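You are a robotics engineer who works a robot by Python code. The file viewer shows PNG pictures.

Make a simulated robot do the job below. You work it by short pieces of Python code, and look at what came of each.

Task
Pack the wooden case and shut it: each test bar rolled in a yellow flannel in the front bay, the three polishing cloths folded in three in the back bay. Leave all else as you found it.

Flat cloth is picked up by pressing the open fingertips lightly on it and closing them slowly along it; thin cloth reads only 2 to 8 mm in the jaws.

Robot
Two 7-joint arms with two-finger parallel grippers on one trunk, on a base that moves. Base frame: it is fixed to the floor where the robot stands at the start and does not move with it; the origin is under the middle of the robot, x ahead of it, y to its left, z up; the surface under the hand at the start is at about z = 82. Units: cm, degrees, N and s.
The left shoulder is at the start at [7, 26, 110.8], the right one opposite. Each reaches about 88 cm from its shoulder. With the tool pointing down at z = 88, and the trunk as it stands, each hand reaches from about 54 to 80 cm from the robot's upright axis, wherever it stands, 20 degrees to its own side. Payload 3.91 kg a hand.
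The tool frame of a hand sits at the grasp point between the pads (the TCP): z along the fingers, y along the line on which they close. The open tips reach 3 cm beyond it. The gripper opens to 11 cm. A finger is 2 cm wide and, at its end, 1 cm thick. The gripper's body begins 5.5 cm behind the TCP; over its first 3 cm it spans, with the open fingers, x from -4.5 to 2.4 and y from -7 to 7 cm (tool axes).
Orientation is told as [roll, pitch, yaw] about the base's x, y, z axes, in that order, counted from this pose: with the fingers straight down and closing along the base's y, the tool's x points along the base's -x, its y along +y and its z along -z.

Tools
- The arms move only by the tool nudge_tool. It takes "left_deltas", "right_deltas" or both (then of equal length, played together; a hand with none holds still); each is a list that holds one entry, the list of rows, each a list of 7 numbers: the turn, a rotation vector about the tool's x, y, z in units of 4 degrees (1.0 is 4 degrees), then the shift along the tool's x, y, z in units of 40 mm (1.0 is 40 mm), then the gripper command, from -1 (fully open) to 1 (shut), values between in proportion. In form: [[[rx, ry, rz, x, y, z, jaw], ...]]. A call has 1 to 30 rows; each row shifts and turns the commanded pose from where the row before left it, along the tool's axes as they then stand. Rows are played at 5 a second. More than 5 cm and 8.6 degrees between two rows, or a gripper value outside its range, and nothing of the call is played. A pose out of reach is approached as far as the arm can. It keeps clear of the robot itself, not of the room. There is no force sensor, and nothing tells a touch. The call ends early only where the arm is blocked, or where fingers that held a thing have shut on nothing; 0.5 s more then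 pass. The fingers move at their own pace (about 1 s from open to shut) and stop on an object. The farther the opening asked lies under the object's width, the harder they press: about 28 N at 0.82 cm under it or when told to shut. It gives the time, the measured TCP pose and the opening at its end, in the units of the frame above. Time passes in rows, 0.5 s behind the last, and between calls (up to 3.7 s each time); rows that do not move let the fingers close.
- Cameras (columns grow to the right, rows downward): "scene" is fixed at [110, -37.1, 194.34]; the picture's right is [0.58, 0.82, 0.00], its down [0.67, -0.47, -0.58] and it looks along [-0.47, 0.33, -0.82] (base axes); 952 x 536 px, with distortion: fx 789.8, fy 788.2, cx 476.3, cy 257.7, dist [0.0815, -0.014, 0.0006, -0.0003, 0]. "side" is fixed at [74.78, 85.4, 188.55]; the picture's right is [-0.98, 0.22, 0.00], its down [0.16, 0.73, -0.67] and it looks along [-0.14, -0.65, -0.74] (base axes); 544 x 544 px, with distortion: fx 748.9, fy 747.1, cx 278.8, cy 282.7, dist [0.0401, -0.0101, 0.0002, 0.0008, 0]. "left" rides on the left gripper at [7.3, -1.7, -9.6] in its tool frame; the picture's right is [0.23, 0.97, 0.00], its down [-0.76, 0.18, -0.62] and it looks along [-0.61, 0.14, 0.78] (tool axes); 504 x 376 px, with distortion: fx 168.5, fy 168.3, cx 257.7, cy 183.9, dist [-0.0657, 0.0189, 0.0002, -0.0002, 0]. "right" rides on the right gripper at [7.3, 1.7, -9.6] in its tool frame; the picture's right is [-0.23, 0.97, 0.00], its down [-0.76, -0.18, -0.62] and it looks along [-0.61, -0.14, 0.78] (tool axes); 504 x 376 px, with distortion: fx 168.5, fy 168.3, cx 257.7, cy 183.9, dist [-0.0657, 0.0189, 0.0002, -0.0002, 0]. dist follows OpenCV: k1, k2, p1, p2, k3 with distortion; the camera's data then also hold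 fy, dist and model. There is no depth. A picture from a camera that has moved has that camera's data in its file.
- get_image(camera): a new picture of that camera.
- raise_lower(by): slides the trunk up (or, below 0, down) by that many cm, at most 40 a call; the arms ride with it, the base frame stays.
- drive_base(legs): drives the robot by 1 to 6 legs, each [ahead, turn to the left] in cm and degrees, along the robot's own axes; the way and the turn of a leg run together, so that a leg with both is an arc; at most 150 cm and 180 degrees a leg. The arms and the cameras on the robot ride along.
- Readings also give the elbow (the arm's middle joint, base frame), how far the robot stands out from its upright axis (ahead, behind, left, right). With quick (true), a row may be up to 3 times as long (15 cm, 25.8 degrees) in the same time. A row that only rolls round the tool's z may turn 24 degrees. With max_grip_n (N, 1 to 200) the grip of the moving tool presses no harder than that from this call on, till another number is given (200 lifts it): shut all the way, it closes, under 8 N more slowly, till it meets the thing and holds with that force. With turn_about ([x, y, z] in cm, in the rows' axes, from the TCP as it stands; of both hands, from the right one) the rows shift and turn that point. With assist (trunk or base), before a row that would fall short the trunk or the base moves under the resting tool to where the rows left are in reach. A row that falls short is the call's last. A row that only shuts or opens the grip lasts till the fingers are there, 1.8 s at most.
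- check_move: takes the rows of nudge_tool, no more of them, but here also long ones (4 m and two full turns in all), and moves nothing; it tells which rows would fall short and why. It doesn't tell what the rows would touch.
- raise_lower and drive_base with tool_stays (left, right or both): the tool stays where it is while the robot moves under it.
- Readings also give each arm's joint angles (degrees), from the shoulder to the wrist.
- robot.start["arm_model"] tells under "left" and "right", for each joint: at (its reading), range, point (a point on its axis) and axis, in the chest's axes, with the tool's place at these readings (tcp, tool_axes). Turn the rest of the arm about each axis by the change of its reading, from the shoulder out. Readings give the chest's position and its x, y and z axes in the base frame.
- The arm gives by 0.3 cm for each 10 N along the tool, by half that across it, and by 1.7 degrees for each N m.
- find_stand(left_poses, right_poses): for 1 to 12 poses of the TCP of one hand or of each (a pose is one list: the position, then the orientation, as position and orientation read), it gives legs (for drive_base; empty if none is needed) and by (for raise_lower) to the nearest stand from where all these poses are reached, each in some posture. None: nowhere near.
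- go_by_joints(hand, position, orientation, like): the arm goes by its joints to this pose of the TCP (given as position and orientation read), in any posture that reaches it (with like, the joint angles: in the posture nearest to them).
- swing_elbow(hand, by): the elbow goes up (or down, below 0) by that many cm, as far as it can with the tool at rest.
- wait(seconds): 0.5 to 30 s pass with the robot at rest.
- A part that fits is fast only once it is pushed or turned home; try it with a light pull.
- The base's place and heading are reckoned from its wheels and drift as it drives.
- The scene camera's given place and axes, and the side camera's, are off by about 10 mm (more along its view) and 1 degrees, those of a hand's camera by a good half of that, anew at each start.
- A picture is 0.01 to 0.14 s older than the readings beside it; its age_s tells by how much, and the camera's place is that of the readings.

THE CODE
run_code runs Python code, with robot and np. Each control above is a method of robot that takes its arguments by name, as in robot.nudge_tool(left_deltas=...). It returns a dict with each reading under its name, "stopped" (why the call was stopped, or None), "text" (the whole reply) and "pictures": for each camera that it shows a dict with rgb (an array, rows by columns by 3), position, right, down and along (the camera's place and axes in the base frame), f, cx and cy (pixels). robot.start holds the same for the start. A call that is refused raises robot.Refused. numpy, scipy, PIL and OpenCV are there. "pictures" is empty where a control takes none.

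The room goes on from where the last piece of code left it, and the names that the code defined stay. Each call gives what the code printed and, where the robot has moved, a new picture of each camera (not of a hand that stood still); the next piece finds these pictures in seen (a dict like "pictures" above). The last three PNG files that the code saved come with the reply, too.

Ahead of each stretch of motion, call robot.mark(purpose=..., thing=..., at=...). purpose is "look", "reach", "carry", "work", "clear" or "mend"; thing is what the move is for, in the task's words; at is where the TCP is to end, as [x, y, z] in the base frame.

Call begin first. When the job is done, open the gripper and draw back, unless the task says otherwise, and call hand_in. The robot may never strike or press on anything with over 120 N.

Request:
begin()

```text
The code runs in /workdir/runs/start0.
t: 0.0
left_position: [57.08, 27.39, 103.6]
left_orientation: [0.0, 0.0, 0.0]
left_finger_gap: 11.0
left_joint angles: [129.7, 24.7, -127.0, 86.6, -74.5, 36.5, 145.1]
left_elbow: [35.4, 39.6, 132.0]
right_position: [36.82, -11.94, 100.36]
right_orientation: [0.0, -0.1, 0.2]
right_finger_gap: 11.0
right_joint angles: [122.9, 20.1, -93.7, 132.4, -73.8, 27.7, -154.9]
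right_elbow: [37.8, -36.1, 130.5]
trunk travel left (down, up): [-61.8, 32.2]
robot x, y, heading: [-0.33, -0.11, -0.0]
stands out: [62.0, 28.0, 48.0, 43.0]
chest position: [0.02, 0.0, 110.78]
chest axes: [[1.0, 0.0, -0.0002], [0.0, 1.0, -0.0001], [0.0002, 0.0001, 1.0]]
at 0 s; pictures: scene, right, left, side
```

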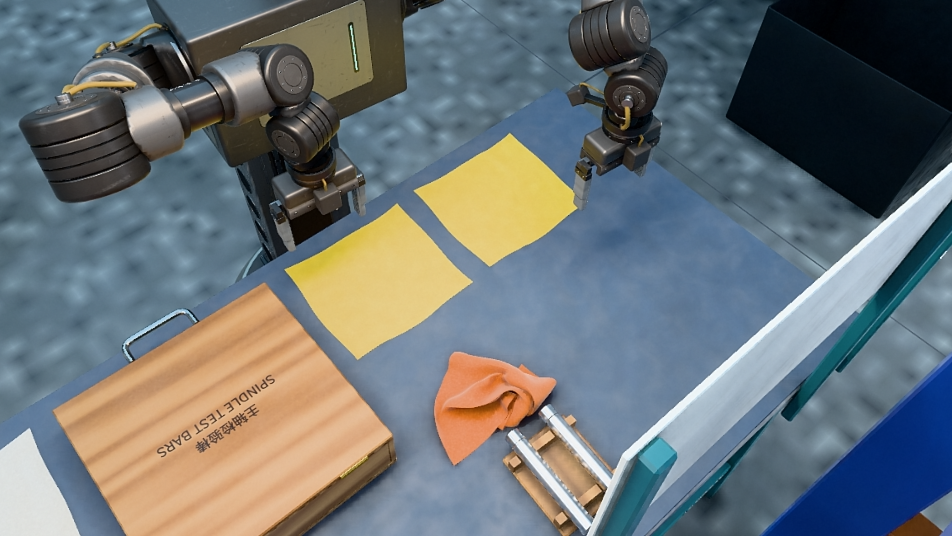

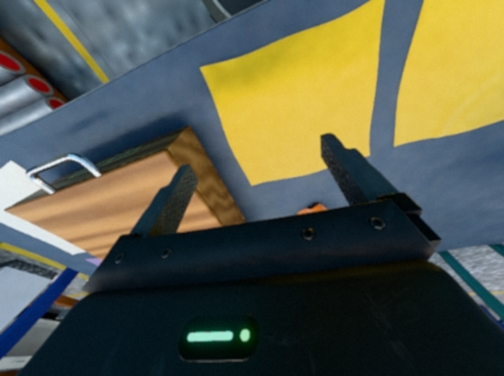

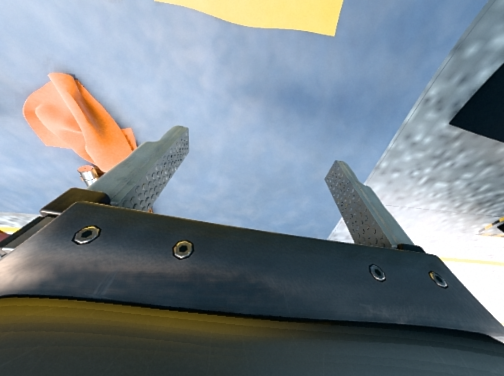

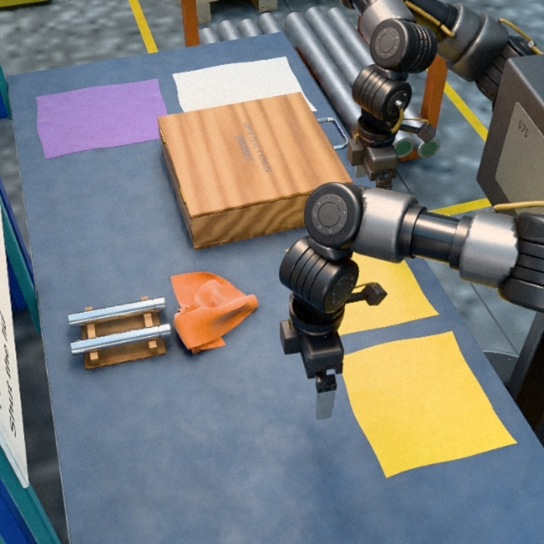

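```python
import cv2, numpy as np, json
from PIL import Image
S=robot.start
print(S.keys())
for k,v in S['pictures'].items():
    print(k,{a:(b if a!='rgb' else b.shape) for a,b in v.items()})
print(S['arm_model'])
def save(img,name,scale=1,box=None):
    im=Image.fromarray(img)
    if box: im=im.crop(box)
    im=im.resize((int(im.width*scale),int(im.height*scale)),Image.LANCZOS)
    im.save(name)
save(S['pictures']['scene']['rgb'],'scene.png',2)
save(S['pictures']['side']['rgb'],'side.png',2.5)
print([m for m in dir(robot) if not m.startswith('_')])
```

```text
dict_keys(['stopped', 'text', 't', 'left_position', 'left_orientation', 'left_finger_gap', 'left_joint angles', 'left_elbow', 'right_position', 'right_orientation', 'right_finger_gap', 'right_joint angles', 'right_elbow', 'trunk travel left (down, up)', 'robot x, y, heading', 'stands out', 'chest position', 'chest axes', 'pictures', 'arm_model'])
scene {'position': array([110.  , -37.1 , 194.34]), 'right': array([0.5785, 0.8157, 0.    ]), 'down': array([ 0.6652, -0.4717, -0.5789]), 'along': array([-0.4722,  0.3348, -0.8154]), 'f': 789.8, 'cx': 476.3, 'cy': 257.7, 'fy': 788.2, 'dist': array([ 0.0815, -0.014 ,  0.0006, -0.0003,  0.    ]), 'model': 'radial', 'age_s': 0.101, 'rgb': (536, 952, 3)}
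right {'position': array([ 29.55, -10.35, 109.95]), 'right': array([2.239e-01, 9.746e-01, 2.000e-04]), 'down': array([ 0.7609, -0.1749,  0.6249]), 'along': array([ 0.6091, -0.1398, -0.7807]), 'f': 168.5, 'cx': 257.7, 'cy': 183.9, 'fy': 168.3, 'dist': array([-0.0657,  0.0189,  0.0002, -0.0002,  0.    ]), 'model': 'radial', 'age_s': 0.083, 'rgb': (376, 504, 3)}
left {'position': array([ 49.88,  25.77, 113.19]), 'right': array([-2.271e-01,  9.739e-01, -3.000e-04]), 'down': array([0.7616, 0.1777, 0.6232]), 'along': array([ 0.6069,  0.1413, -0.7821]), 'f': 168.5, 'cx': 257.7, 'cy': 183.9, 'fy': 168.3, 'dist': array([-0.0657,  0.0189,  0.0002, -0.0002,  0.    ]), 'model': 'radial', 'age_s': 0.087, 'rgb': (376, 504, 3)}
side {'position': array([ 74.78,  85.4 , 188.55]), 'right': array([-0.9765,  0.2154,  0.    ]), 'down': array([ 0.1604,  0.7272, -0.6674]), 'along': array([-0.1438, -0.6517, -0.7447]), 'f': 748.9, 'cx': 278.8, 'cy': 282.7, 'fy': 747.1, 'dist': array([ 0.0401, -0.0101,  0.0002,  0.0008,  0.    ]), 'model': 'radial', 'age_s': 0.089, 'rgb': (544, 544, 3)}
{'left': {'at': [129.72, 24.68, -126.98, 86.61, -74.52, 36.49, 145.11], 'range': [[-66.0, 170.0], [-23.0, 147.0], [-147.0, 147.0], [2.0, 144.0], [-84.0, 84.0], [-115.0, 115.0], [-172.0, 172.0]], 'point': [[6.98, 18.77, 0.01], [6.98, 26.01, 0.01], [14.91, 30.75, 6.6], [35.41, 39.56, 21.21], [53.27, 24.74, 18.08], [57.05, 27.38, 11.84], [57.05, 27.38, 6.34]], 'axis': [[0.0, -1.0, -0.0001], [-0.6392, 0.0, 0.769], [-0.6988, -0.4176, -0.5808], [0.3174, 0.5466, -0.7749], [-0.6596, -0.4598, -0.5946], [-0.5719, 0.8203, 0.0], [0.0002, 0.0001, 1.0]], 'slides': [False, False, False, False, False, False, False], 'tcp': [57.05, 27.38, -7.16], 'tool_axes': [[-1.0, 0.0002, 0.0002], [0.0002, 1.0, -0.0001], [-0.0002, -0.0001, -1.0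]]}, 'right': {'at': [122.93, 20.07, -93.72, 132.39, -73.84, 27.69, -154.88], 'range': [[-66.0, 170.0], [-23.0, 147.0], [-147.0, 147.0], [2.0, 144.0], [-84.0, 84.0], [-115.0, 115.0], [-172.0, 172.0]], 'point': [[6.98, -18.78, 0.01], [6.98, -26.02, 0.01], [15.93, -29.92, 5.81], [37.81, -36.1, 19.74], [33.49, -13.49, 15.46], [36.76, -11.95, 8.6], [36.77, -11.95, 3.1]], 'axis': [[0.0, -1.0, -0.0001], [0.5438, 0.0, -0.8392], [0.7882, -0.3432, 0.5108], [-0.524, 0.0609, 0.8496], [0.7997, 0.3785, 0.4661], [-0.4274, 0.9041, -0.0008], [0.0017, 0.0, -1.0]], 'slides': [False, False, False, False, False, False, False], 'tcp': [36.79, -11.95, -10.4], 'tool_axes': [[-1.0, -0.0033, -0.0017], [-0.0033, 1.0, 0.0], [0.0017, 0.0, -1.0]]}}
['Refused', 'start']
at 0 s; pictures: scene.png, side.png
```

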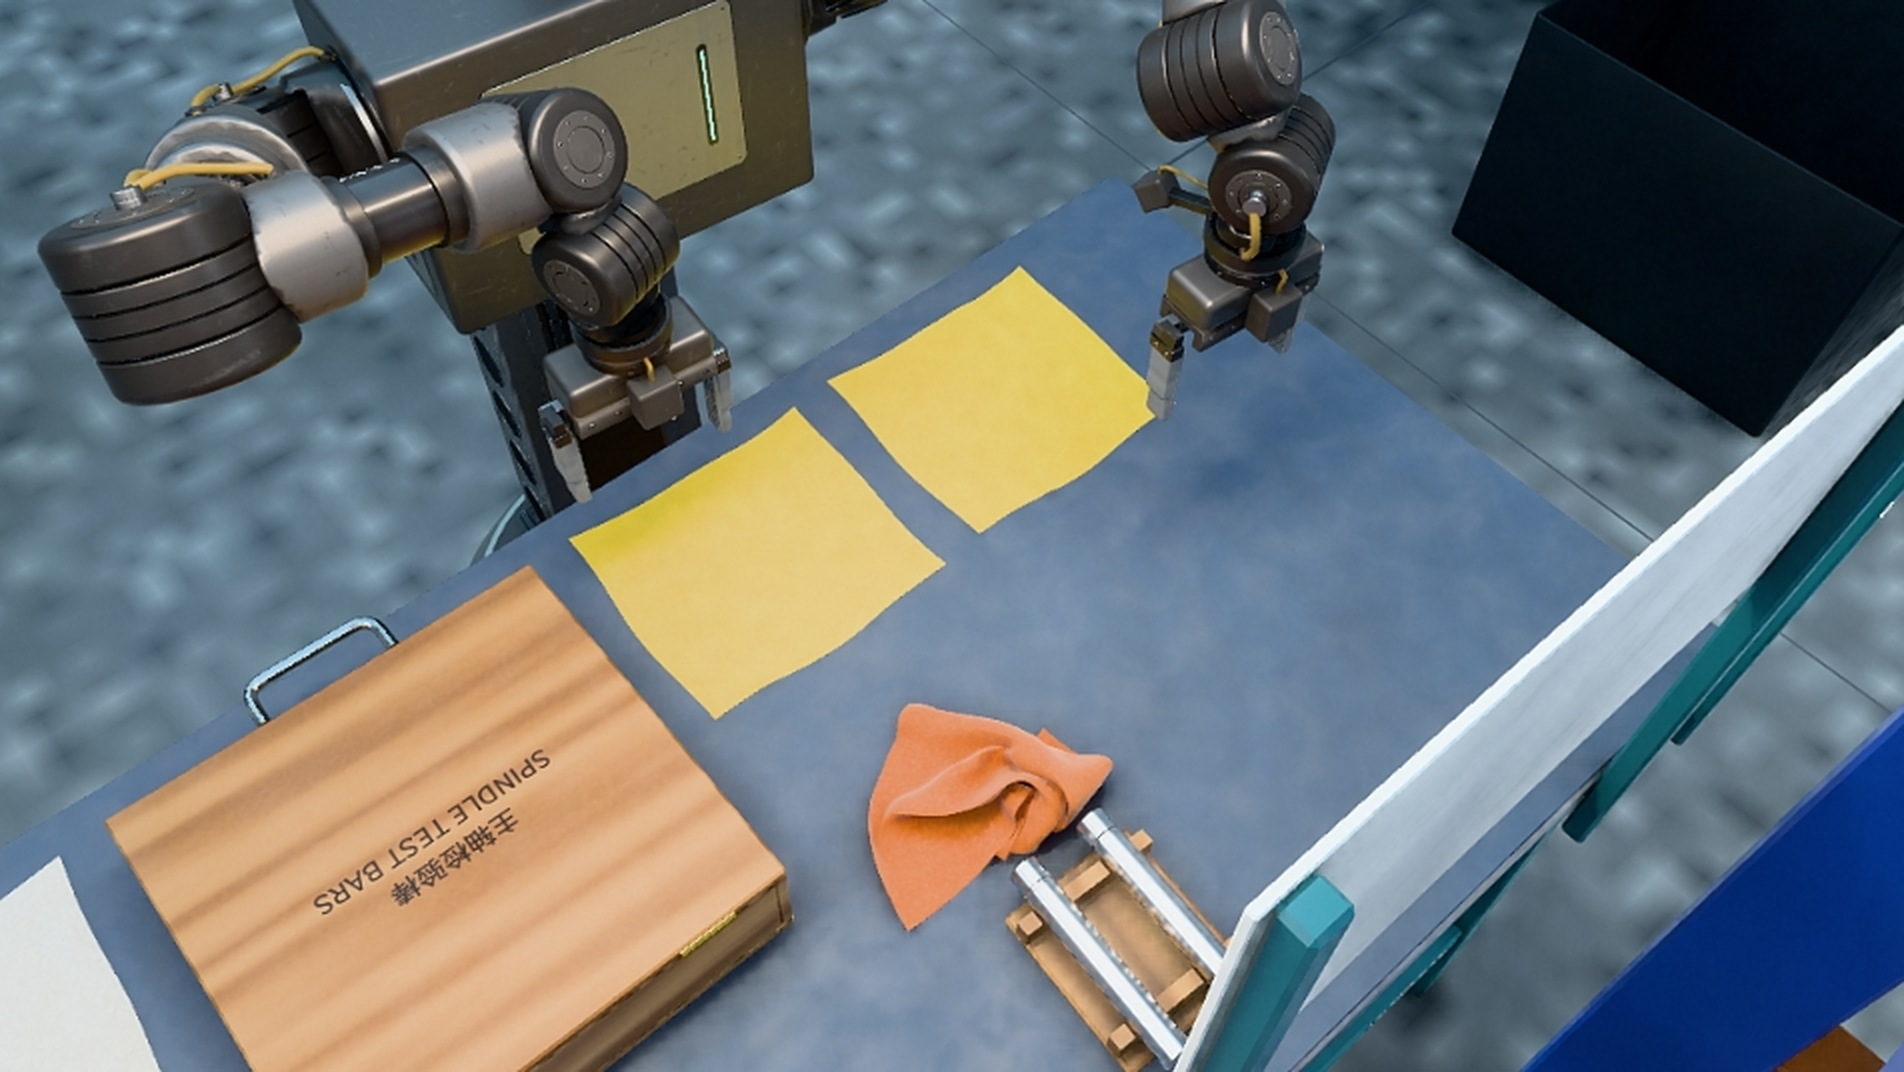

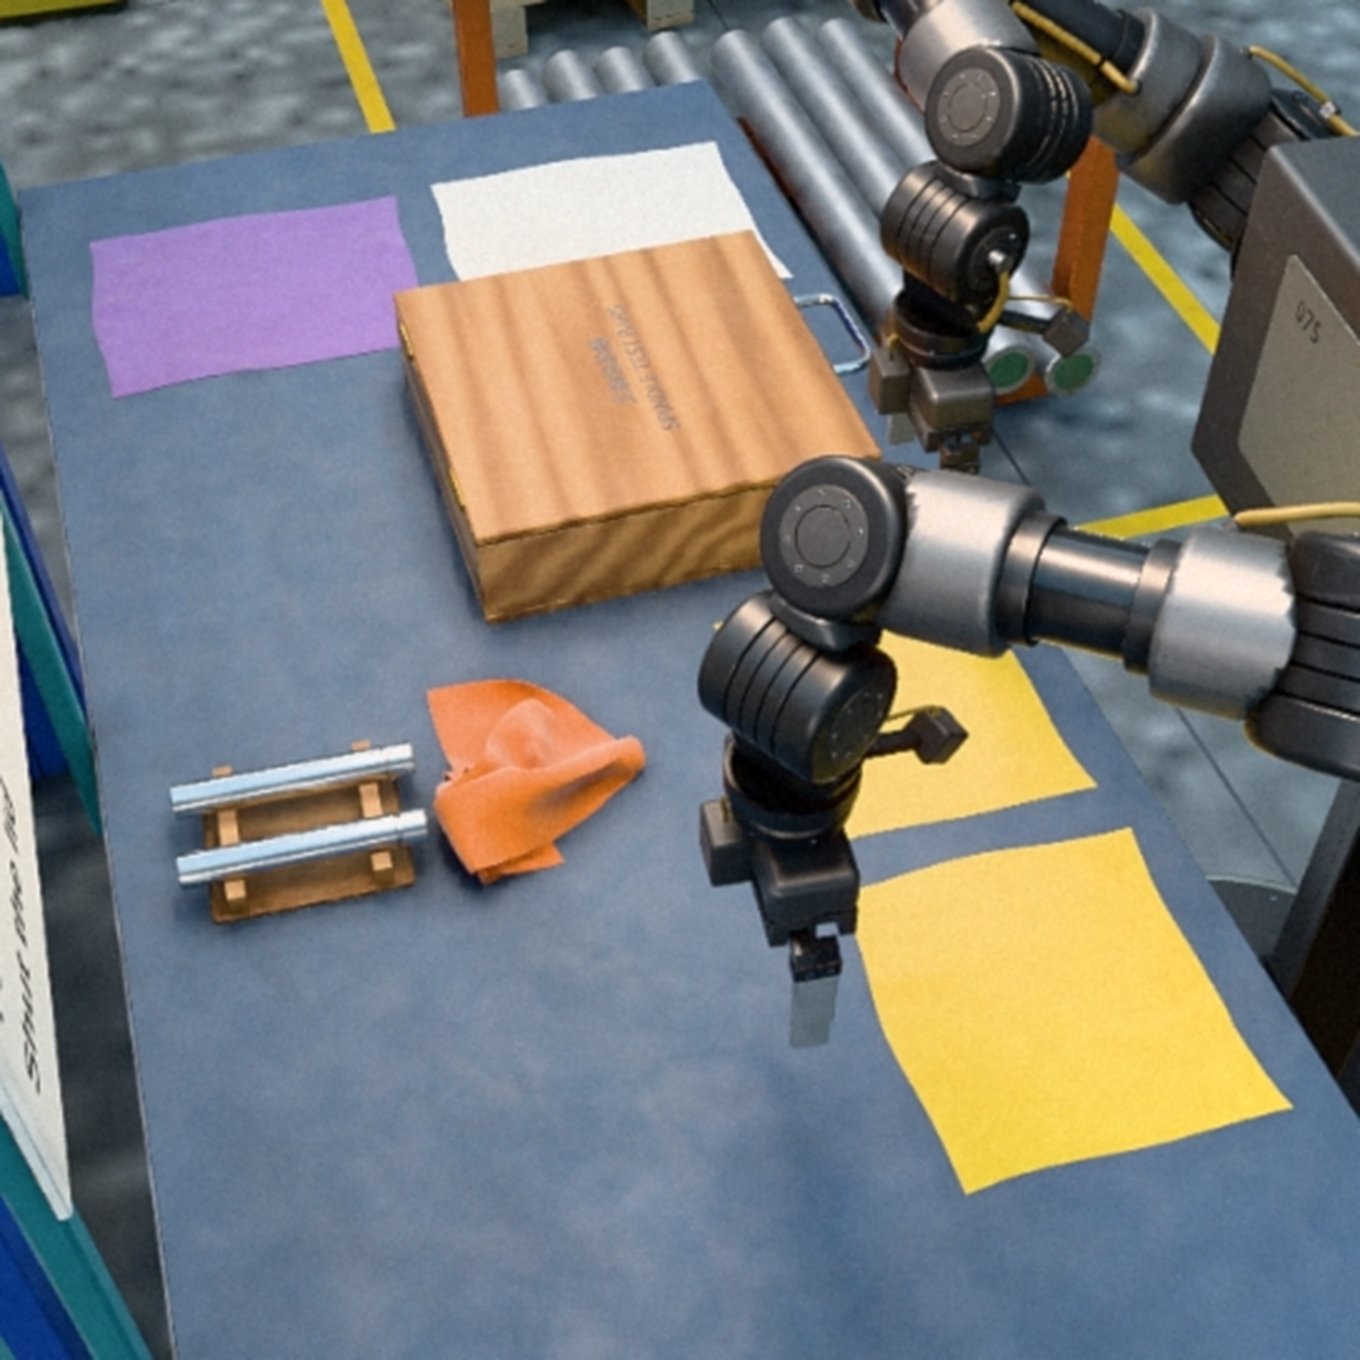

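```python
from scipy.spatial.transform import Rotation as Rot
def camK(c): return np.array([[c['f'],0,c['cx']],[0,c.get('fy',c['f']),c['cy']],[0,0,1.]])
def camR(c): return np.array([c['right'],c['down'],c['along']],float)
def ray(c,uv):
    uv=np.array(uv,float).reshape(-1,1,2)
    n=cv2.undistortPointsIter(uv,camK(c),np.array(c['dist'],float),None,None,(cv2.TERM_CRITERIA_COUNT|cv2.TERM_CRITERIA_EPS,100,1e-9)).reshape(-1,2)
    d=np.c_[n,np.ones(len(n))]@camR(c)
    return d/np.linalg.norm(d,axis=1,keepdims=True)
def onz(c,uv,z):
    d=ray(c,uv); p=np.array(c['position'],float)
    return p+d*((z-p[2])/d[:,2])[:,None]
def proj(c,P):
    P=np.array(P,float).reshape(-1,3)
    q=(P-np.array(c['position']))@camR(c).T
    uv,_=cv2.projectPoints(q,np.zeros(3),np.zeros(3),camK(c),np.array(c['dist'],float))
    return uv.reshape(-1,2)
def tri(cs,uvs):
    A=np.zeros((3,3));b=np.zeros(3)
    for c,uv in zip(cs,uvs):
        d=ray(c,uv)[0];M=np.eye(3)-np.outer(d,d);A+=M;b+=M@np.array(c['position'])
    P=np.linalg.solve(A,b)
    err=[np.linalg.norm(np.cross(P-np.array(c['position']),ray(c,uv)[0])) for c,uv in zip(cs,uvs)]
    return P,np.round(err,2)
np.set_printoptions(precision=2,suppress=True,linewidth=160)
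P0=S['pictures'];sc=P0['scene'];sd=P0['side'];cl=P0['left'];cr=P0['right']
def s2(p,k): return (np.array(p,float)+.5)/k-.5
pairs={'y2 near-left':((1020,266),(1292,1106)),'y2 near-right':((828,382),(1131,827)),'y1 near-left':((795,407),(1097,787)),
'lid back-left':((785,872),(478,541)),'lid front-right':((107,821),(752,231)),'lid front-left':((529,565),(881,456)),'orange corner':((909,931),(427,691)),'white near-left':((59,856),(793,277)),'case bottom back-left':((793,921),(489,622))}
for k,(a,b) in pairs.items():
    print(k,*tri([sc,sd],[s2(a,2),s2(b,2.5)]),onz(sc,s2(a,2),82),onz(sd,s2(b,2.5),82))
save(sd['rgb'],'a.png',6,(0,160,60,500))
save(cr['rgb'],'b.png',3)
save(cl['rgb'],'c.png',3)
```

```text
y2 near-left [23.38 32.78 80.36] [0.38 0.38] [[24.17 31.8  82.  ]] [[24.56 33.75 82.  ]]
y2 near-right [25.16  8.97 80.56] [0.37 0.37] [[25.79  8.39 82.  ]] [[26.21 10.21 82.  ]]
y1 near-left [26.14  4.82 80.62] [0.49 0.49] [[26.56  4.31 82.  ]] [[27.27  6.15 82.  ]]
lid back-left [ 68.14 -21.32  90.2 ] [0.42 0.42] [[ 64.38 -20.17  82.  ]] [[ 68.01 -29.94  82.  ]]
lid front-right [ 37.76 -57.21  90.32] [0.65 0.65] [[ 31.14 -59.05  82.  ]] [[ 35.34 -68.54  82.  ]]
lid front-left [ 35.11 -24.23  90.41] [0.57 0.57] [[ 28.3  -23.28  82.  ]] [[ 32.35 -33.11  82.  ]]
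orange corner [ 73.74 -14.93  81.26] [0.48 0.48] [[ 73.5  -15.17  82.  ]] [[ 74.19 -14.    82.  ]]
white near-left [ 32.   -62.71  80.78] [0.8 0.8] [[ 31.9  -62.71  82.  ]] [[ 33.29 -60.23  82.  ]]
case bottom back-left [ 68.04 -21.47  81.13] [0.41 0.41] [[ 67.94 -21.68  82.  ]] [[ 68.47 -20.38  82.  ]]
at 0 s; pictures: b.png, c.png
```

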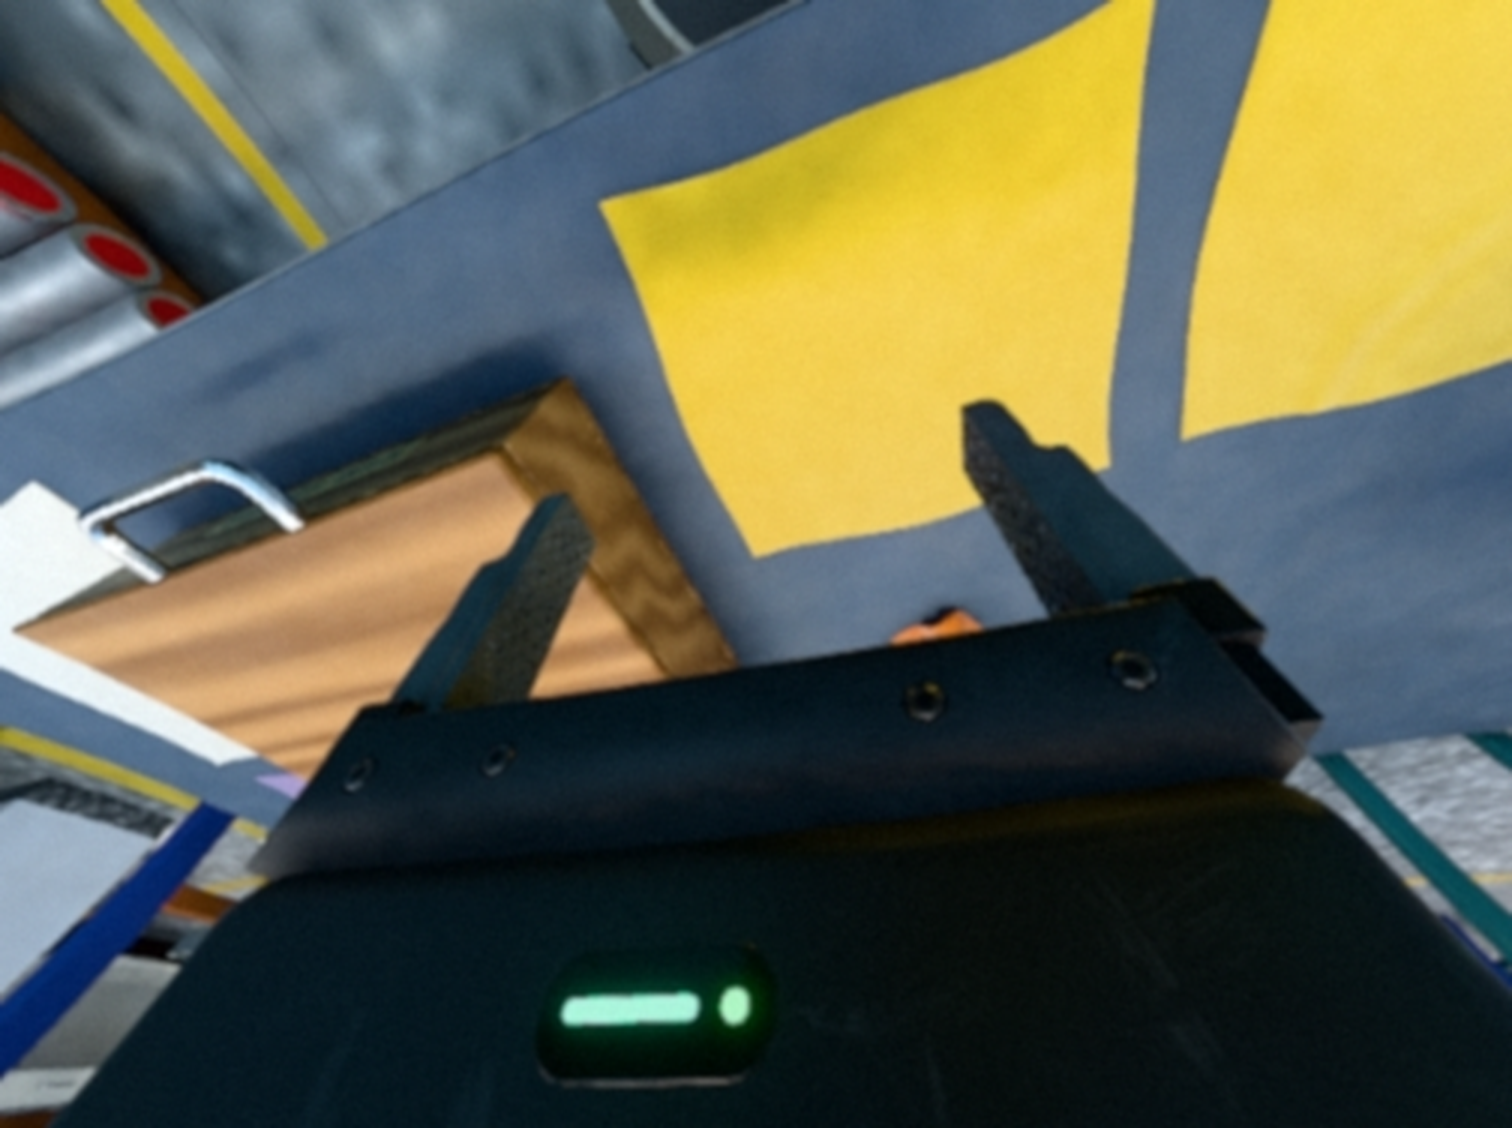

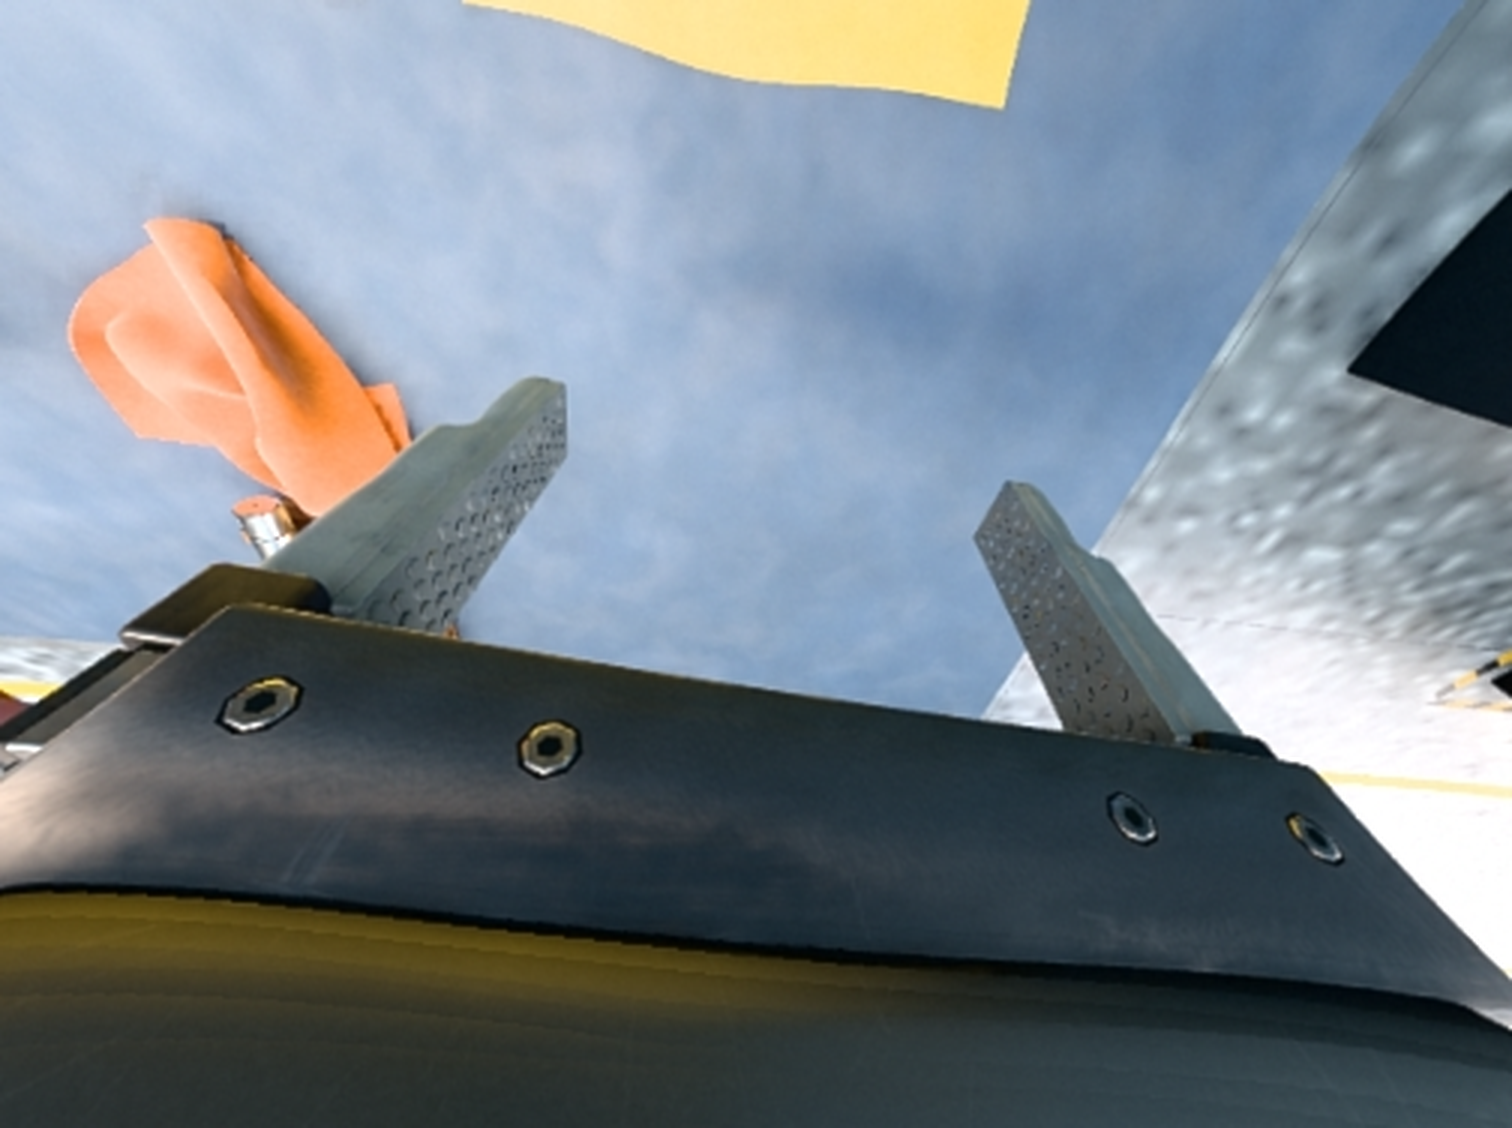

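```python
im=Image.fromarray(sd['rgb']).crop((0,180,60,500)).rotate(-90,expand=True); im=im.resize((im.width*5,im.height*7),Image.LANCZOS); im.save('a.png')
def grid(img,box,k,name,step=10,marks=None):
    x0,y0,x1,y1=box
    im=np.array(Image.fromarray(img).crop(box).resize(((x1-x0)*k,(y1-y0)*k),Image.BICUBIC))
    for x in range((x0//step+1)*step,x1,step):
        X=int((x-x0+.5)*k); cv2.line(im,(X,0),(X,8),(255,0,0),1); cv2.putText(im,str(x),(X-12,20),0,.4,(255,0,0),1)
    for y in range((y0//step+1)*step,y1,step):
        Y=int((y-y0+.5)*k); cv2.line(im,(0,Y),(8,Y),(255,0,0),1); cv2.putText(im,str(y),(10,Y+4),0,.4,(255,0,0),1)
    if marks is not None:
        for u,v in marks: cv2.circle(im,(int((u-x0+.5)*k),int((v-y0+.5)*k)),3,(255,0,255),-1)
    if name: Image.fromarray(im).save(name)
    return im
R0=np.diag([-1.,1,-1])
def ori2R(o): return Rot.from_euler('xyz',o,degrees=True).as_matrix()@R0
def R2ori(R): return Rot.from_matrix(R@R0.T).as_euler('xyz',degrees=True)
def tips(r,h):
    p=np.array(r[h+'_position']);R=ori2R(r[h+'_orientation']);g=r[h+'_finger_gap']/2
    return np.array([p+R@np.array([x,s*(g+y),3]) for s in(-1,1) for x in(-1,1) for y in (0,1)])
T=np.r_[tips(S,'left'),tips(S,'right')]
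a=grid(sc['rgb'],(260,170,390,270),7,None,marks=proj(sc,T))
b=grid(sc['rgb'],(550,130,680,230),7,None,marks=proj(sc,T))
c=grid(sd['rgb'],(270,350,400,450),7,None,marks=proj(sd,T))
d=grid(sd['rgb'],(320,130,450,230),7,None,marks=proj(sd,T))
Image.fromarray(np.r_[np.c_['1',a,b],np.c_['1',c,d]]).save('b.png') if False else Image.fromarray(np.vstack([np.hstack([a,b]),np.hstack([c,d])])).save('b.png')
a=grid(cl['rgb'],(140,100,380,220),5,None,marks=proj(cl,T[:8]))
b=grid(cr['rgb'],(140,100,380,220),5,None,marks=proj(cr,T[8:]))
Image.fromarray(np.vstack([a,b])).save('c.png')
```

```text
at 0 s; pictures: a.png, b.png, c.png
```

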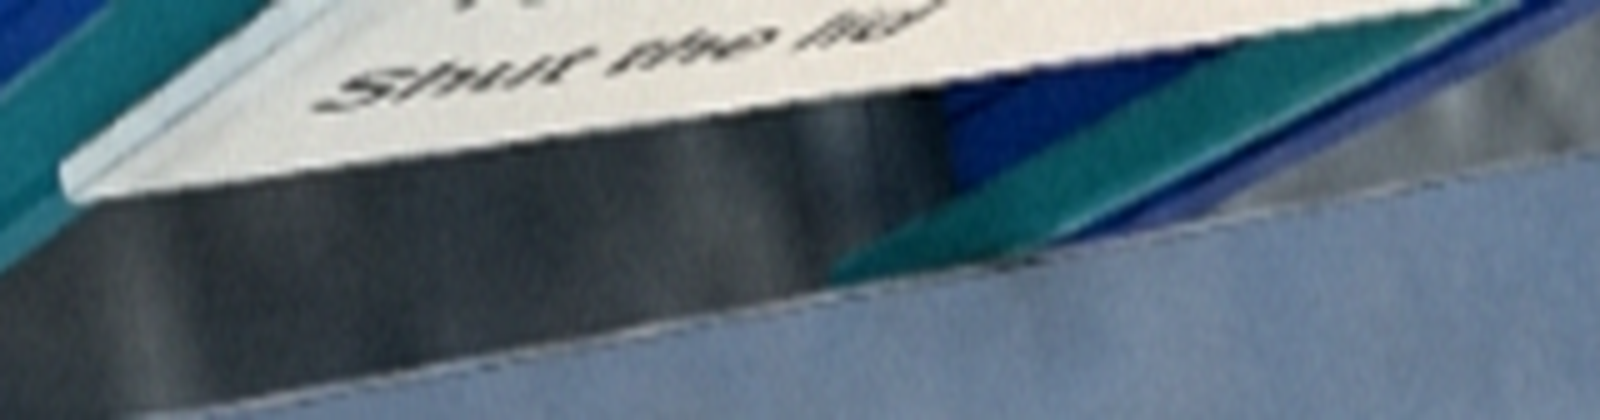

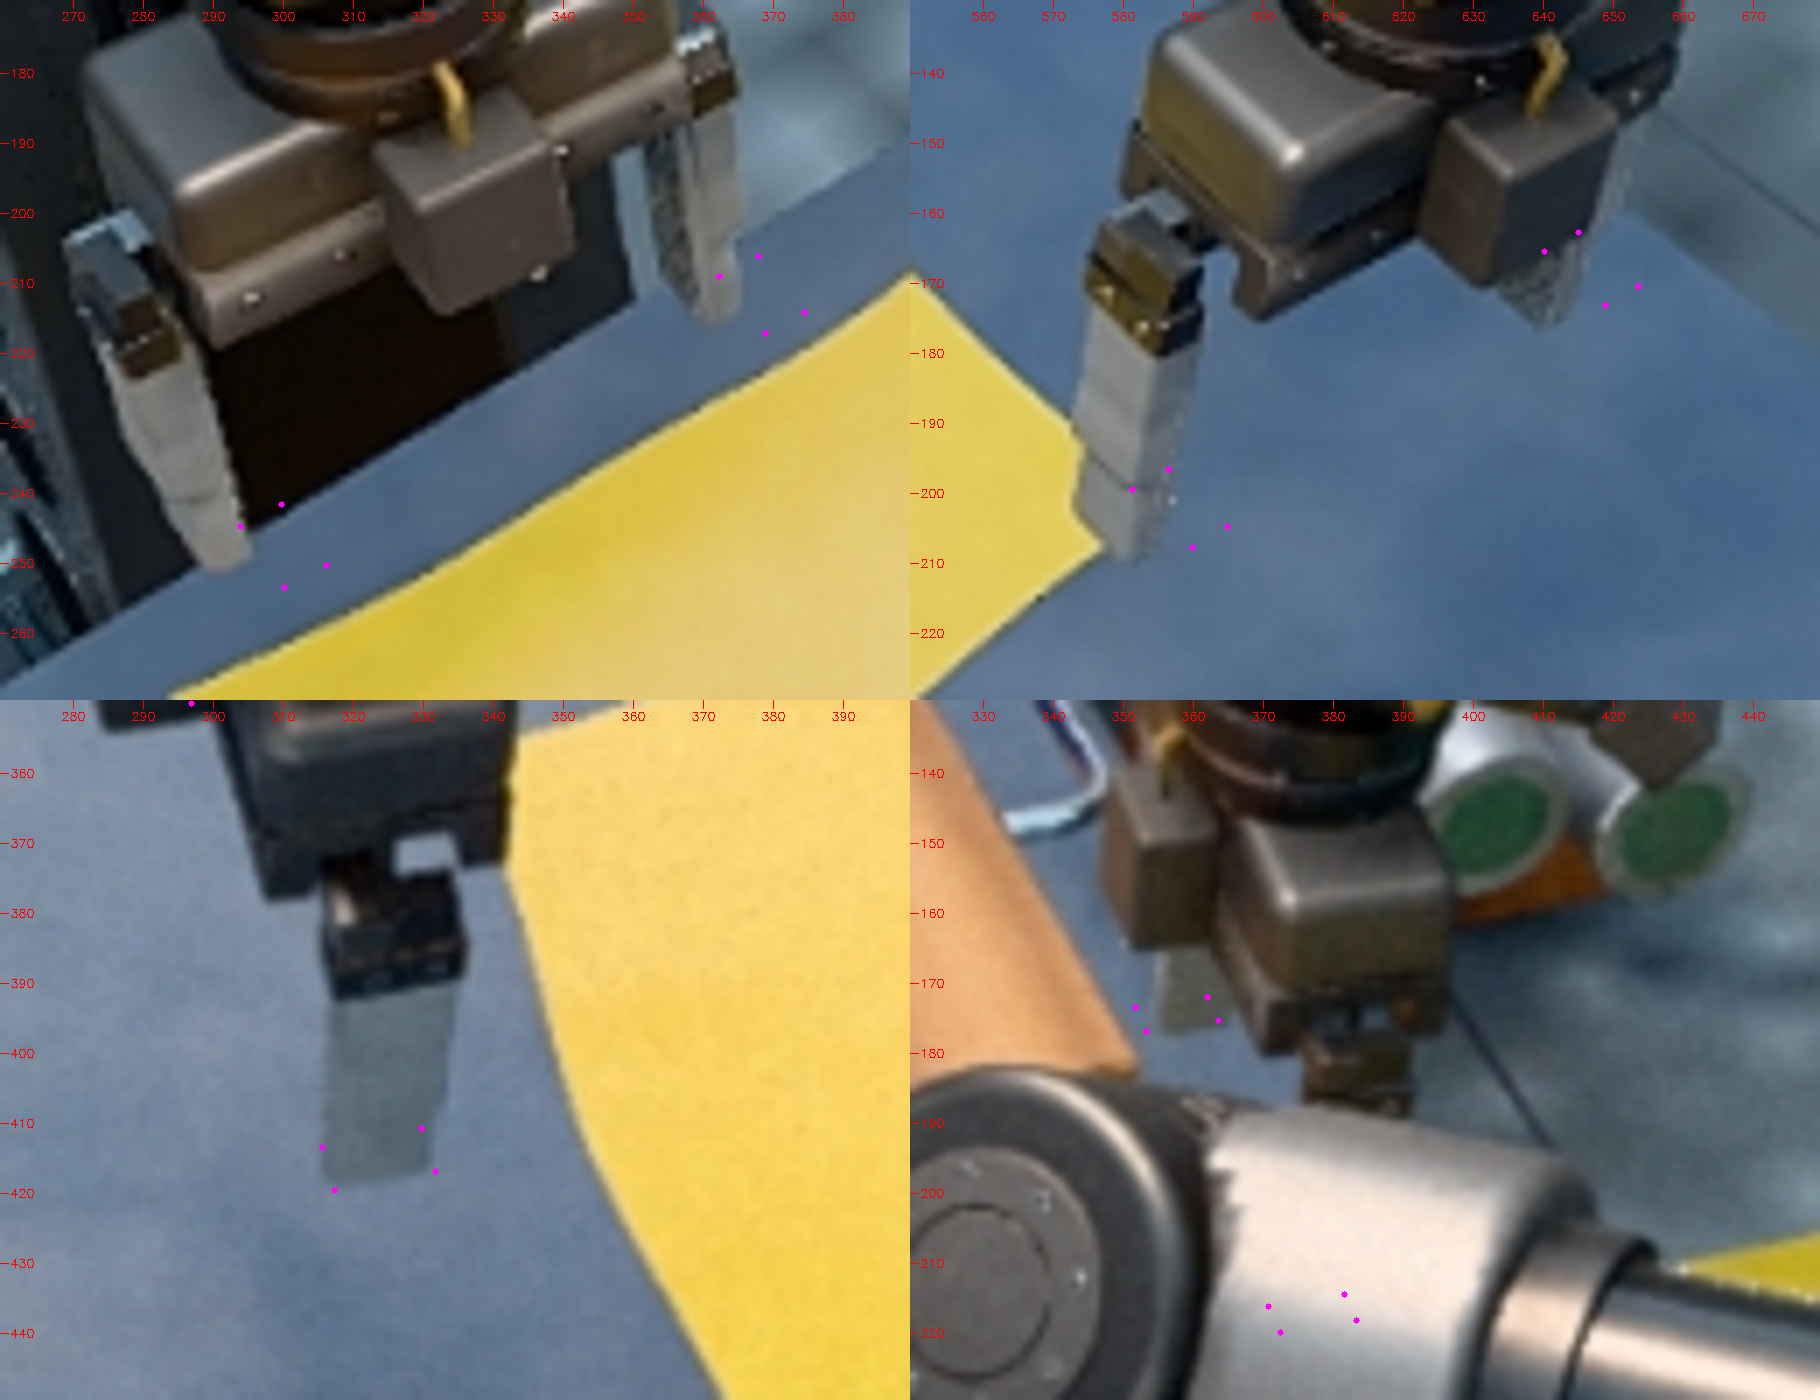

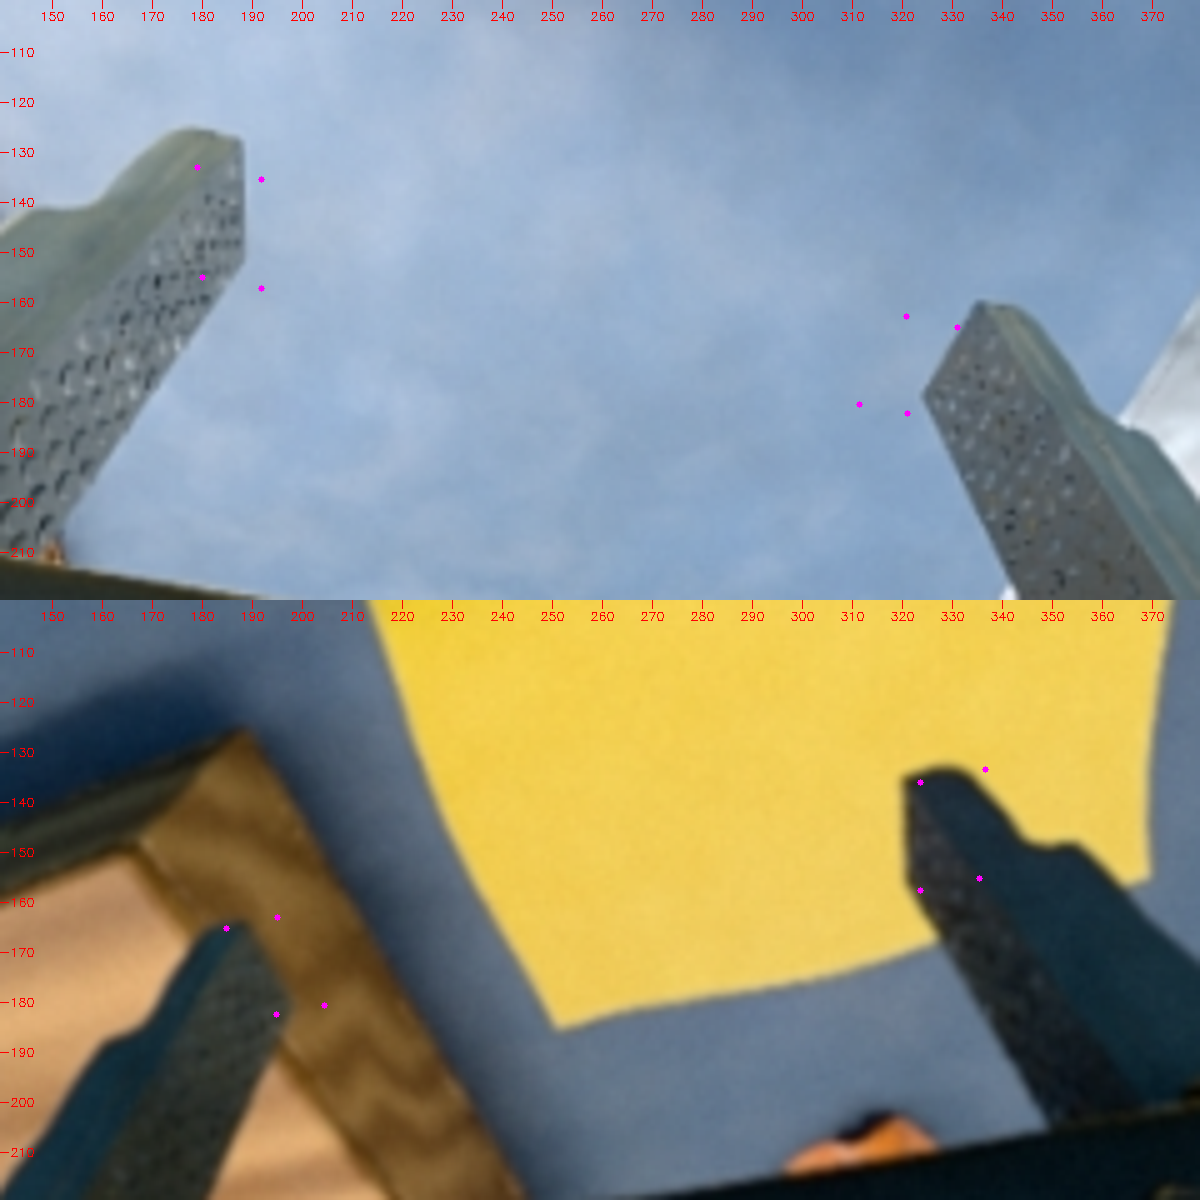

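```python
obs0={
'y2NL':{'scene':(509.7,132.7),'side':(516.5,442.2)},
'y2NR':{'scene':(413.7,190.7),'side':(452.2,330.5)},
'y2FR':{'scene':(489.5,266.3),'right':(393.5,146.3),'left':(154,0.5)},
'y2FL':{'side':(386.3,477.3),'left':(334.6,36.0)},
'y1NL':{'scene':(397.2,203.2),'side':(438.6,314.6)},
'y1NR':{'scene':(284.2,269.3),'right':(199.5,67.3)},
'y1FR':{'scene':(358,359.5),'right':(251,185.5),'side':(285,249.7)},
'y1FL':{'scene':(472.6,281.6),'right':(369.8,155.2)},
'orC':{'scene':(454.2,465.3),'side':(170.3,276),'left':(45,145.5)},
'whNL':{'scene':(29.2,427.6),'side':(317,110.5),'right':(11.5,160)},
'lidBL':{'scene':(392.3,435.8),'side':(190.9,216.1)},
'lidFR':{'scene':(53,410.2),'side':(300.5,92.1),'right':(3.5,209.5)},
'lidFL':{'scene':(264.2,282.2),'side':(352.3,182.3),'right':(164,152.0)},
}
def sheet(obs,pics,name,r=12,k=8,cols=8):
    tiles=[]
    for n,d in obs.items():
        for cn,(u,v) in d.items():
            img=pics[cn]['rgb']
            M=np.array([[k,0,-u*k+r*k],[0,k,-v*k+r*k]],float)
            t=cv2.warpAffine(img,M,(2*r*k,2*r*k),flags=cv2.INTER_CUBIC)
            cv2.drawMarker(t,(r*k,r*k),(255,0,0),cv2.MARKER_CROSS,10,1)
            cv2.putText(t,n+' '+cn,(2,12),0,.45,(0,255,0),1);tiles.append(t)
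    while len(tiles)%cols: tiles.append(tiles[0]*0)
    Image.fromarray(np.vstack([np.hstack(tiles[i:i+cols]) for i in range(0,len(tiles),cols)])).save(name)
sheet(obs0,P0,'a.png')
```

```text
at 0 s; pictures: a.png
```

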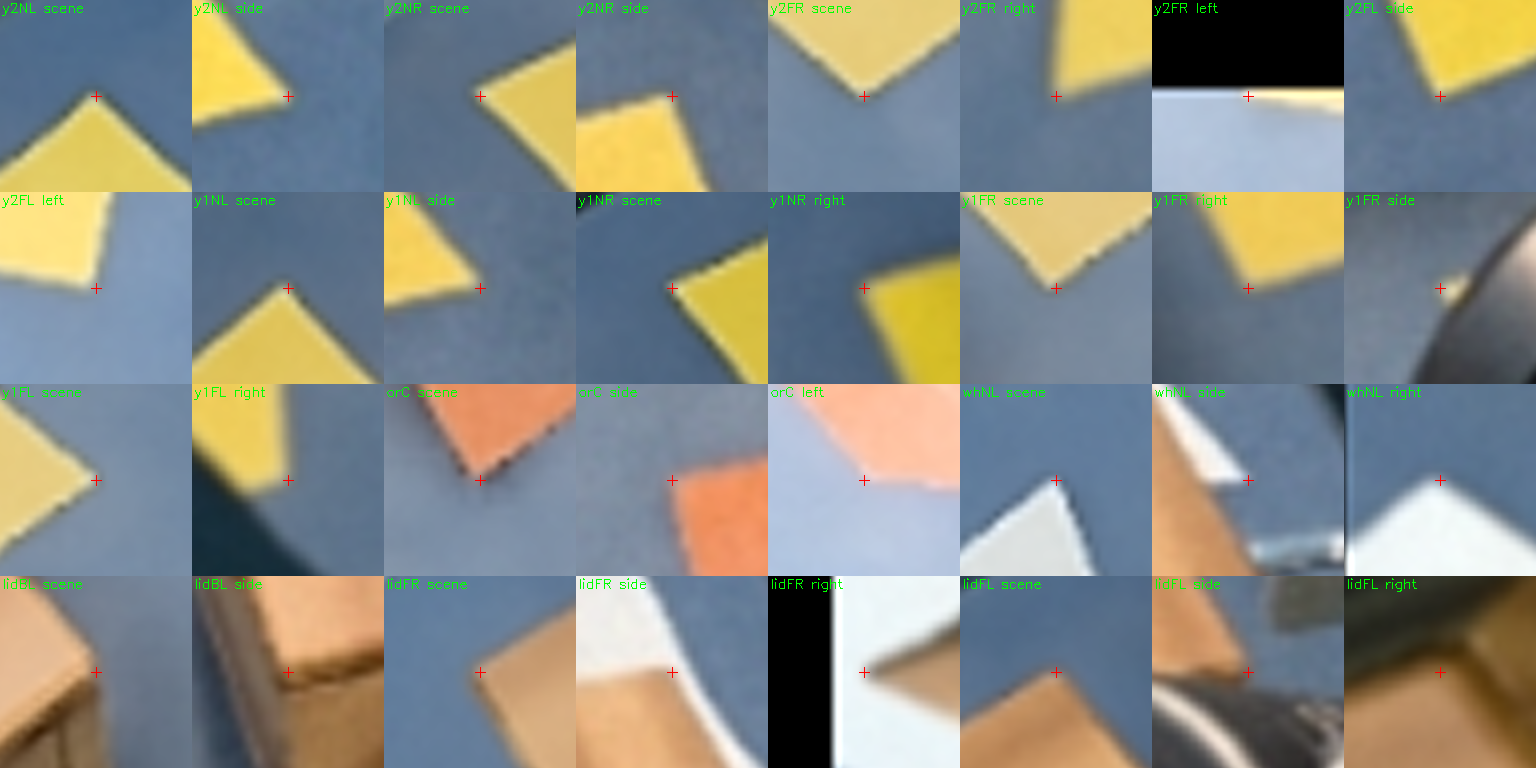

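```python
from scipy.optimize import least_squares
obs0['y2NL']['scene']=(509.4,132.2);obs0['y1NL']['scene']=(396.7,202.6);obs0['y1FR']['scene']=(357.4,359.5);obs0['y2FL']['left']=(334.2,36.0)
obs0['whNL']['right']=(11,159.3);obs0['lidFL']['right']=(165,149.8);obs0['lidFR']['scene']=(52.3,410.2);obs0['lidFR']['right']=(3.5,210.3);del obs0['y2FR']['left'];obs0['y1FL']['right']=(370,155.5)
obs0['lidBL']['side']=(190.3,215.6);obs0['lidFR']['side']=(300.7,91.3)
CAL={k:np.zeros(6) for k in ['scene','side','left','right']}
def fix(c,name,cal=None):
    x=(cal or CAL)[name]; R=camR(c)
    Rn=Rot.from_rotvec(np.radians(x[:3])).as_matrix()@R
    d=dict(c); d['position']=np.array(c['position'])+x[3:]@R; d['right'],d['down'],d['along']=Rn
    return d
def tp(r,h,v): return np.array(r[h+'_position'])+ori2R(r[h+'_orientation'])@np.array(v,float)
# known 3D points: (camname, cam, uv, P, sigma)
KN=[('left',cl,(188.3,127.5),tp(S,'left',[1,-5.5,3]),1),('left',cl,(188.5,151.5),tp(S,'left',[-1,-5.5,3]),1),('left',cl,(335.3,159.7),tp(S,'left',[1,5.5,3]),1),('left',cl,(324,178.7),tp(S,'left',[-1,5.5,3]),1),
('right',cr,(188.5,164),tp(S,'right',[1,-5.5,3]),1),('right',cr,(198,181),tp(S,'right',[-1,-5.5,3]),1),('right',cr,(320.3,135),tp(S,'right',[1,5.5,3]),1),('right',cr,(320.8,156),tp(S,'right',[-1,5.5,3]),1),
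('scene',sc,(295.7,249),tp(S,'right',[-1,-5.5,3]),1),('scene',sc,(360,216),tp(S,'right',[-1,5.5,3]),1),('scene',sc,(583.3,208.6),tp(S,'left',[-1,-5.5,3]),1),('scene',sc,(640,176),tp(S,'left',[-1,5.5,3]),1),
('side',sd,(315.7,419.2),tp(S,'left',[-1,6.3,3]),1),('side',sd,(331,416.7),tp(S,'left',[1,6.3,3]),1),('side',sd,(355.7,177.5),tp(S,'right',[-1,-5.5,3]),1)]
# free points: name -> list of (camname,cam,uv), flag on table
FP={n:([(cn,P0[cn],uv) for cn,uv in d.items()], not n.startswith('lid') and n!='orC') for n,d in obs0.items()}
ZPRI=[82.0,0.4]
def BA(verbose=True):
    global CAL,ZT,PT
    names=list(CAL); fn=list(FP)
    x0=np.r_[np.concatenate([CAL[k] for k in names]),82,np.concatenate([tri([fix(c,cn) for cn,c,_ in FP[n][0]],[uv for _,_,uv in FP[n][0]])[0] for n in fn])]
    def res(x,v=False):
        cal={k:x[6*i:6*i+6] for i,k in enumerate(names)};z=x[24];r=[]
        for k in names:
            s=np.array([.7,.7,.7,.7,.7,1.4])*(1 if k in('scene','side') else .6); r+=list(cal[k]/s)
        r.append((z-ZPRI[0])/ZPRI[1])
        for cn,c,uv,P,s in KN:
            e=(proj(fix(c,cn,cal),P)[0]-uv); r+=list(e/s)
            if v: print('K',cn,e)
        for i,n in enumerate(fn):
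            P=x[25+3*i:28+3*i]
            for cn,c,uv in FP[n][0]:
                e=(proj(fix(c,cn,cal),P)[0]-uv); r+=list(e/.5)
                if v and np.abs(e).max()>.6: print(n,cn,e)
            if FP[n][1]: r.append((P[2]-z-.1)/.05)
        return np.array(r)
    s=least_squares(res,x0,loss='soft_l1',f_scale=2)
    x=s.x;CAL={k:x[6*i:6*i+6] for i,k in enumerate(names)};ZT=x[24];PT={n:x[25+3*i:28+3*i] for i,n in enumerate(fn)}
    if verbose:
        res(x,True);print(CAL,ZT)
        for n in fn: print(n,PT[n])
BA()
def top(c,z,xr=(10,115),yr=(-110,60),k=10,lines=True):
    xs=np.arange(xr[1],xr[0],-1/k);ys=np.arange(yr[1],yr[0],-1/k)
    X,Y=np.meshgrid(xs,ys,indexing='ij');P=np.stack([X,Y,X*0+z],-1).reshape(-1,3)
    q=(P-np.array(c['position']))@camR(c).T
    a=q[:,0]/q[:,2];b=q[:,1]/q[:,2];r2=a*a+b*b;k1,k2,p1,p2,k3=c['dist']
    f=1+k1*r2+k2*r2*r2
    u=(a*f+2*p1*a*b+p2*(r2+2*a*a))*c['f']+c['cx'];v=(b*f+p1*(r2+2*b*b)+2*p2*a*b)*c['fy']+c['cy']
    bad=(q[:,2]<=0)|(r2>(1 if c['f']>300 else 5));u[bad]=-10
    im=cv2.remap(c['rgb'],u.reshape(X.shape).astype('f4'),v.reshape(X.shape).astype('f4'),cv2.INTER_CUBIC)
    if lines:
        o=im.copy();st=10 if k<15 else 5
        for x in range(int(np.ceil(xr[0]/st))*st,int(xr[1])+1,st):
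            Yp=int(round((xr[1]-x)*k));cv2.line(o,(0,Yp),(im.shape[1],Yp),(255,255,255),1)
        for y in range(int(np.ceil(yr[0]/st))*st,int(yr[1])+1,st):
            Xp=int(round((yr[1]-y)*k));cv2.line(o,(Xp,0),(Xp,im.shape[0]),(255,255,255),1)
        im=cv2.addWeighted(im,.7,o,.3,0)
        for x in range(int(np.ceil(xr[0]/st))*st,int(xr[1])+1,st): cv2.putText(im,str(x),(2,int((xr[1]-x)*k)+4),0,.45,(255,0,0),1)
        for y in range(int(np.ceil(yr[0]/st))*st,int(yr[1])+1,st): cv2.putText(im,str(y),(int((yr[1]-y)*k)-10,12),0,.45,(255,0,0),1)
    return im
Image.fromarray(top(fix(sc,'scene'),ZT)).save('a.png')
Image.fromarray(top(fix(sd,'side'),ZT)).save('b.png')
```

```text
K left [ 0.34 -0.79]
K left [0.55 0.53]
K left [-0.18 -0.3 ]
K left [-0.64  0.77]
K right [ 0.12 -0.54]
K right [0.83 0.35]
K right [-0.49 -0.55]
K right [-0.5   0.82]
K scene [ 0.03 -0.64]
K scene [-0.5   0.19]
K scene [ 2.41 -1.04]
K scene [-0.05  1.01]
K side [ 0.89 -0.52]
K side [-0.07 -0.63]
K side [0.18 0.24]
y2NR scene [-0.37 -0.8 ]
y2NR side [-0.65  0.3 ]
{'scene': array([-0.13, -0.66,  0.91,  0.11,  0.12,  0.09]), 'side': array([-0.16,  0.38,  0.43,  0.61,  0.31,  0.1 ]), 'left': array([ 0.01,  0.69,  0.47, -0.27,  0.08,  1.75]), 'right': array([-0.15,  0.42, -0.35,  0.53, -0.  ,  0.38])} 81.88982411196173
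y2NL [24.52 33.32 82.  ]
y2NR [26.48  9.78 81.98]
y2FR [48.51 11.36 81.98]
y2FL [46.66 35.02 82.  ]
y1NL [27.4   5.65 81.98]
y1NR [ 29.33 -18.05  82.01]
y1FR [ 51.43 -16.49  81.99]
y1FL [49.49  7.19 82.  ]
orC [ 74.61 -13.61  82.39]
whNL [ 34.01 -60.99  81.97]
lidBL [ 69.16 -20.1   91.27]
lidFR [ 39.58 -55.78  91.45]
lidFL [ 36.36 -23.21  91.17]
at 0 s; pictures: a.png, b.png
```

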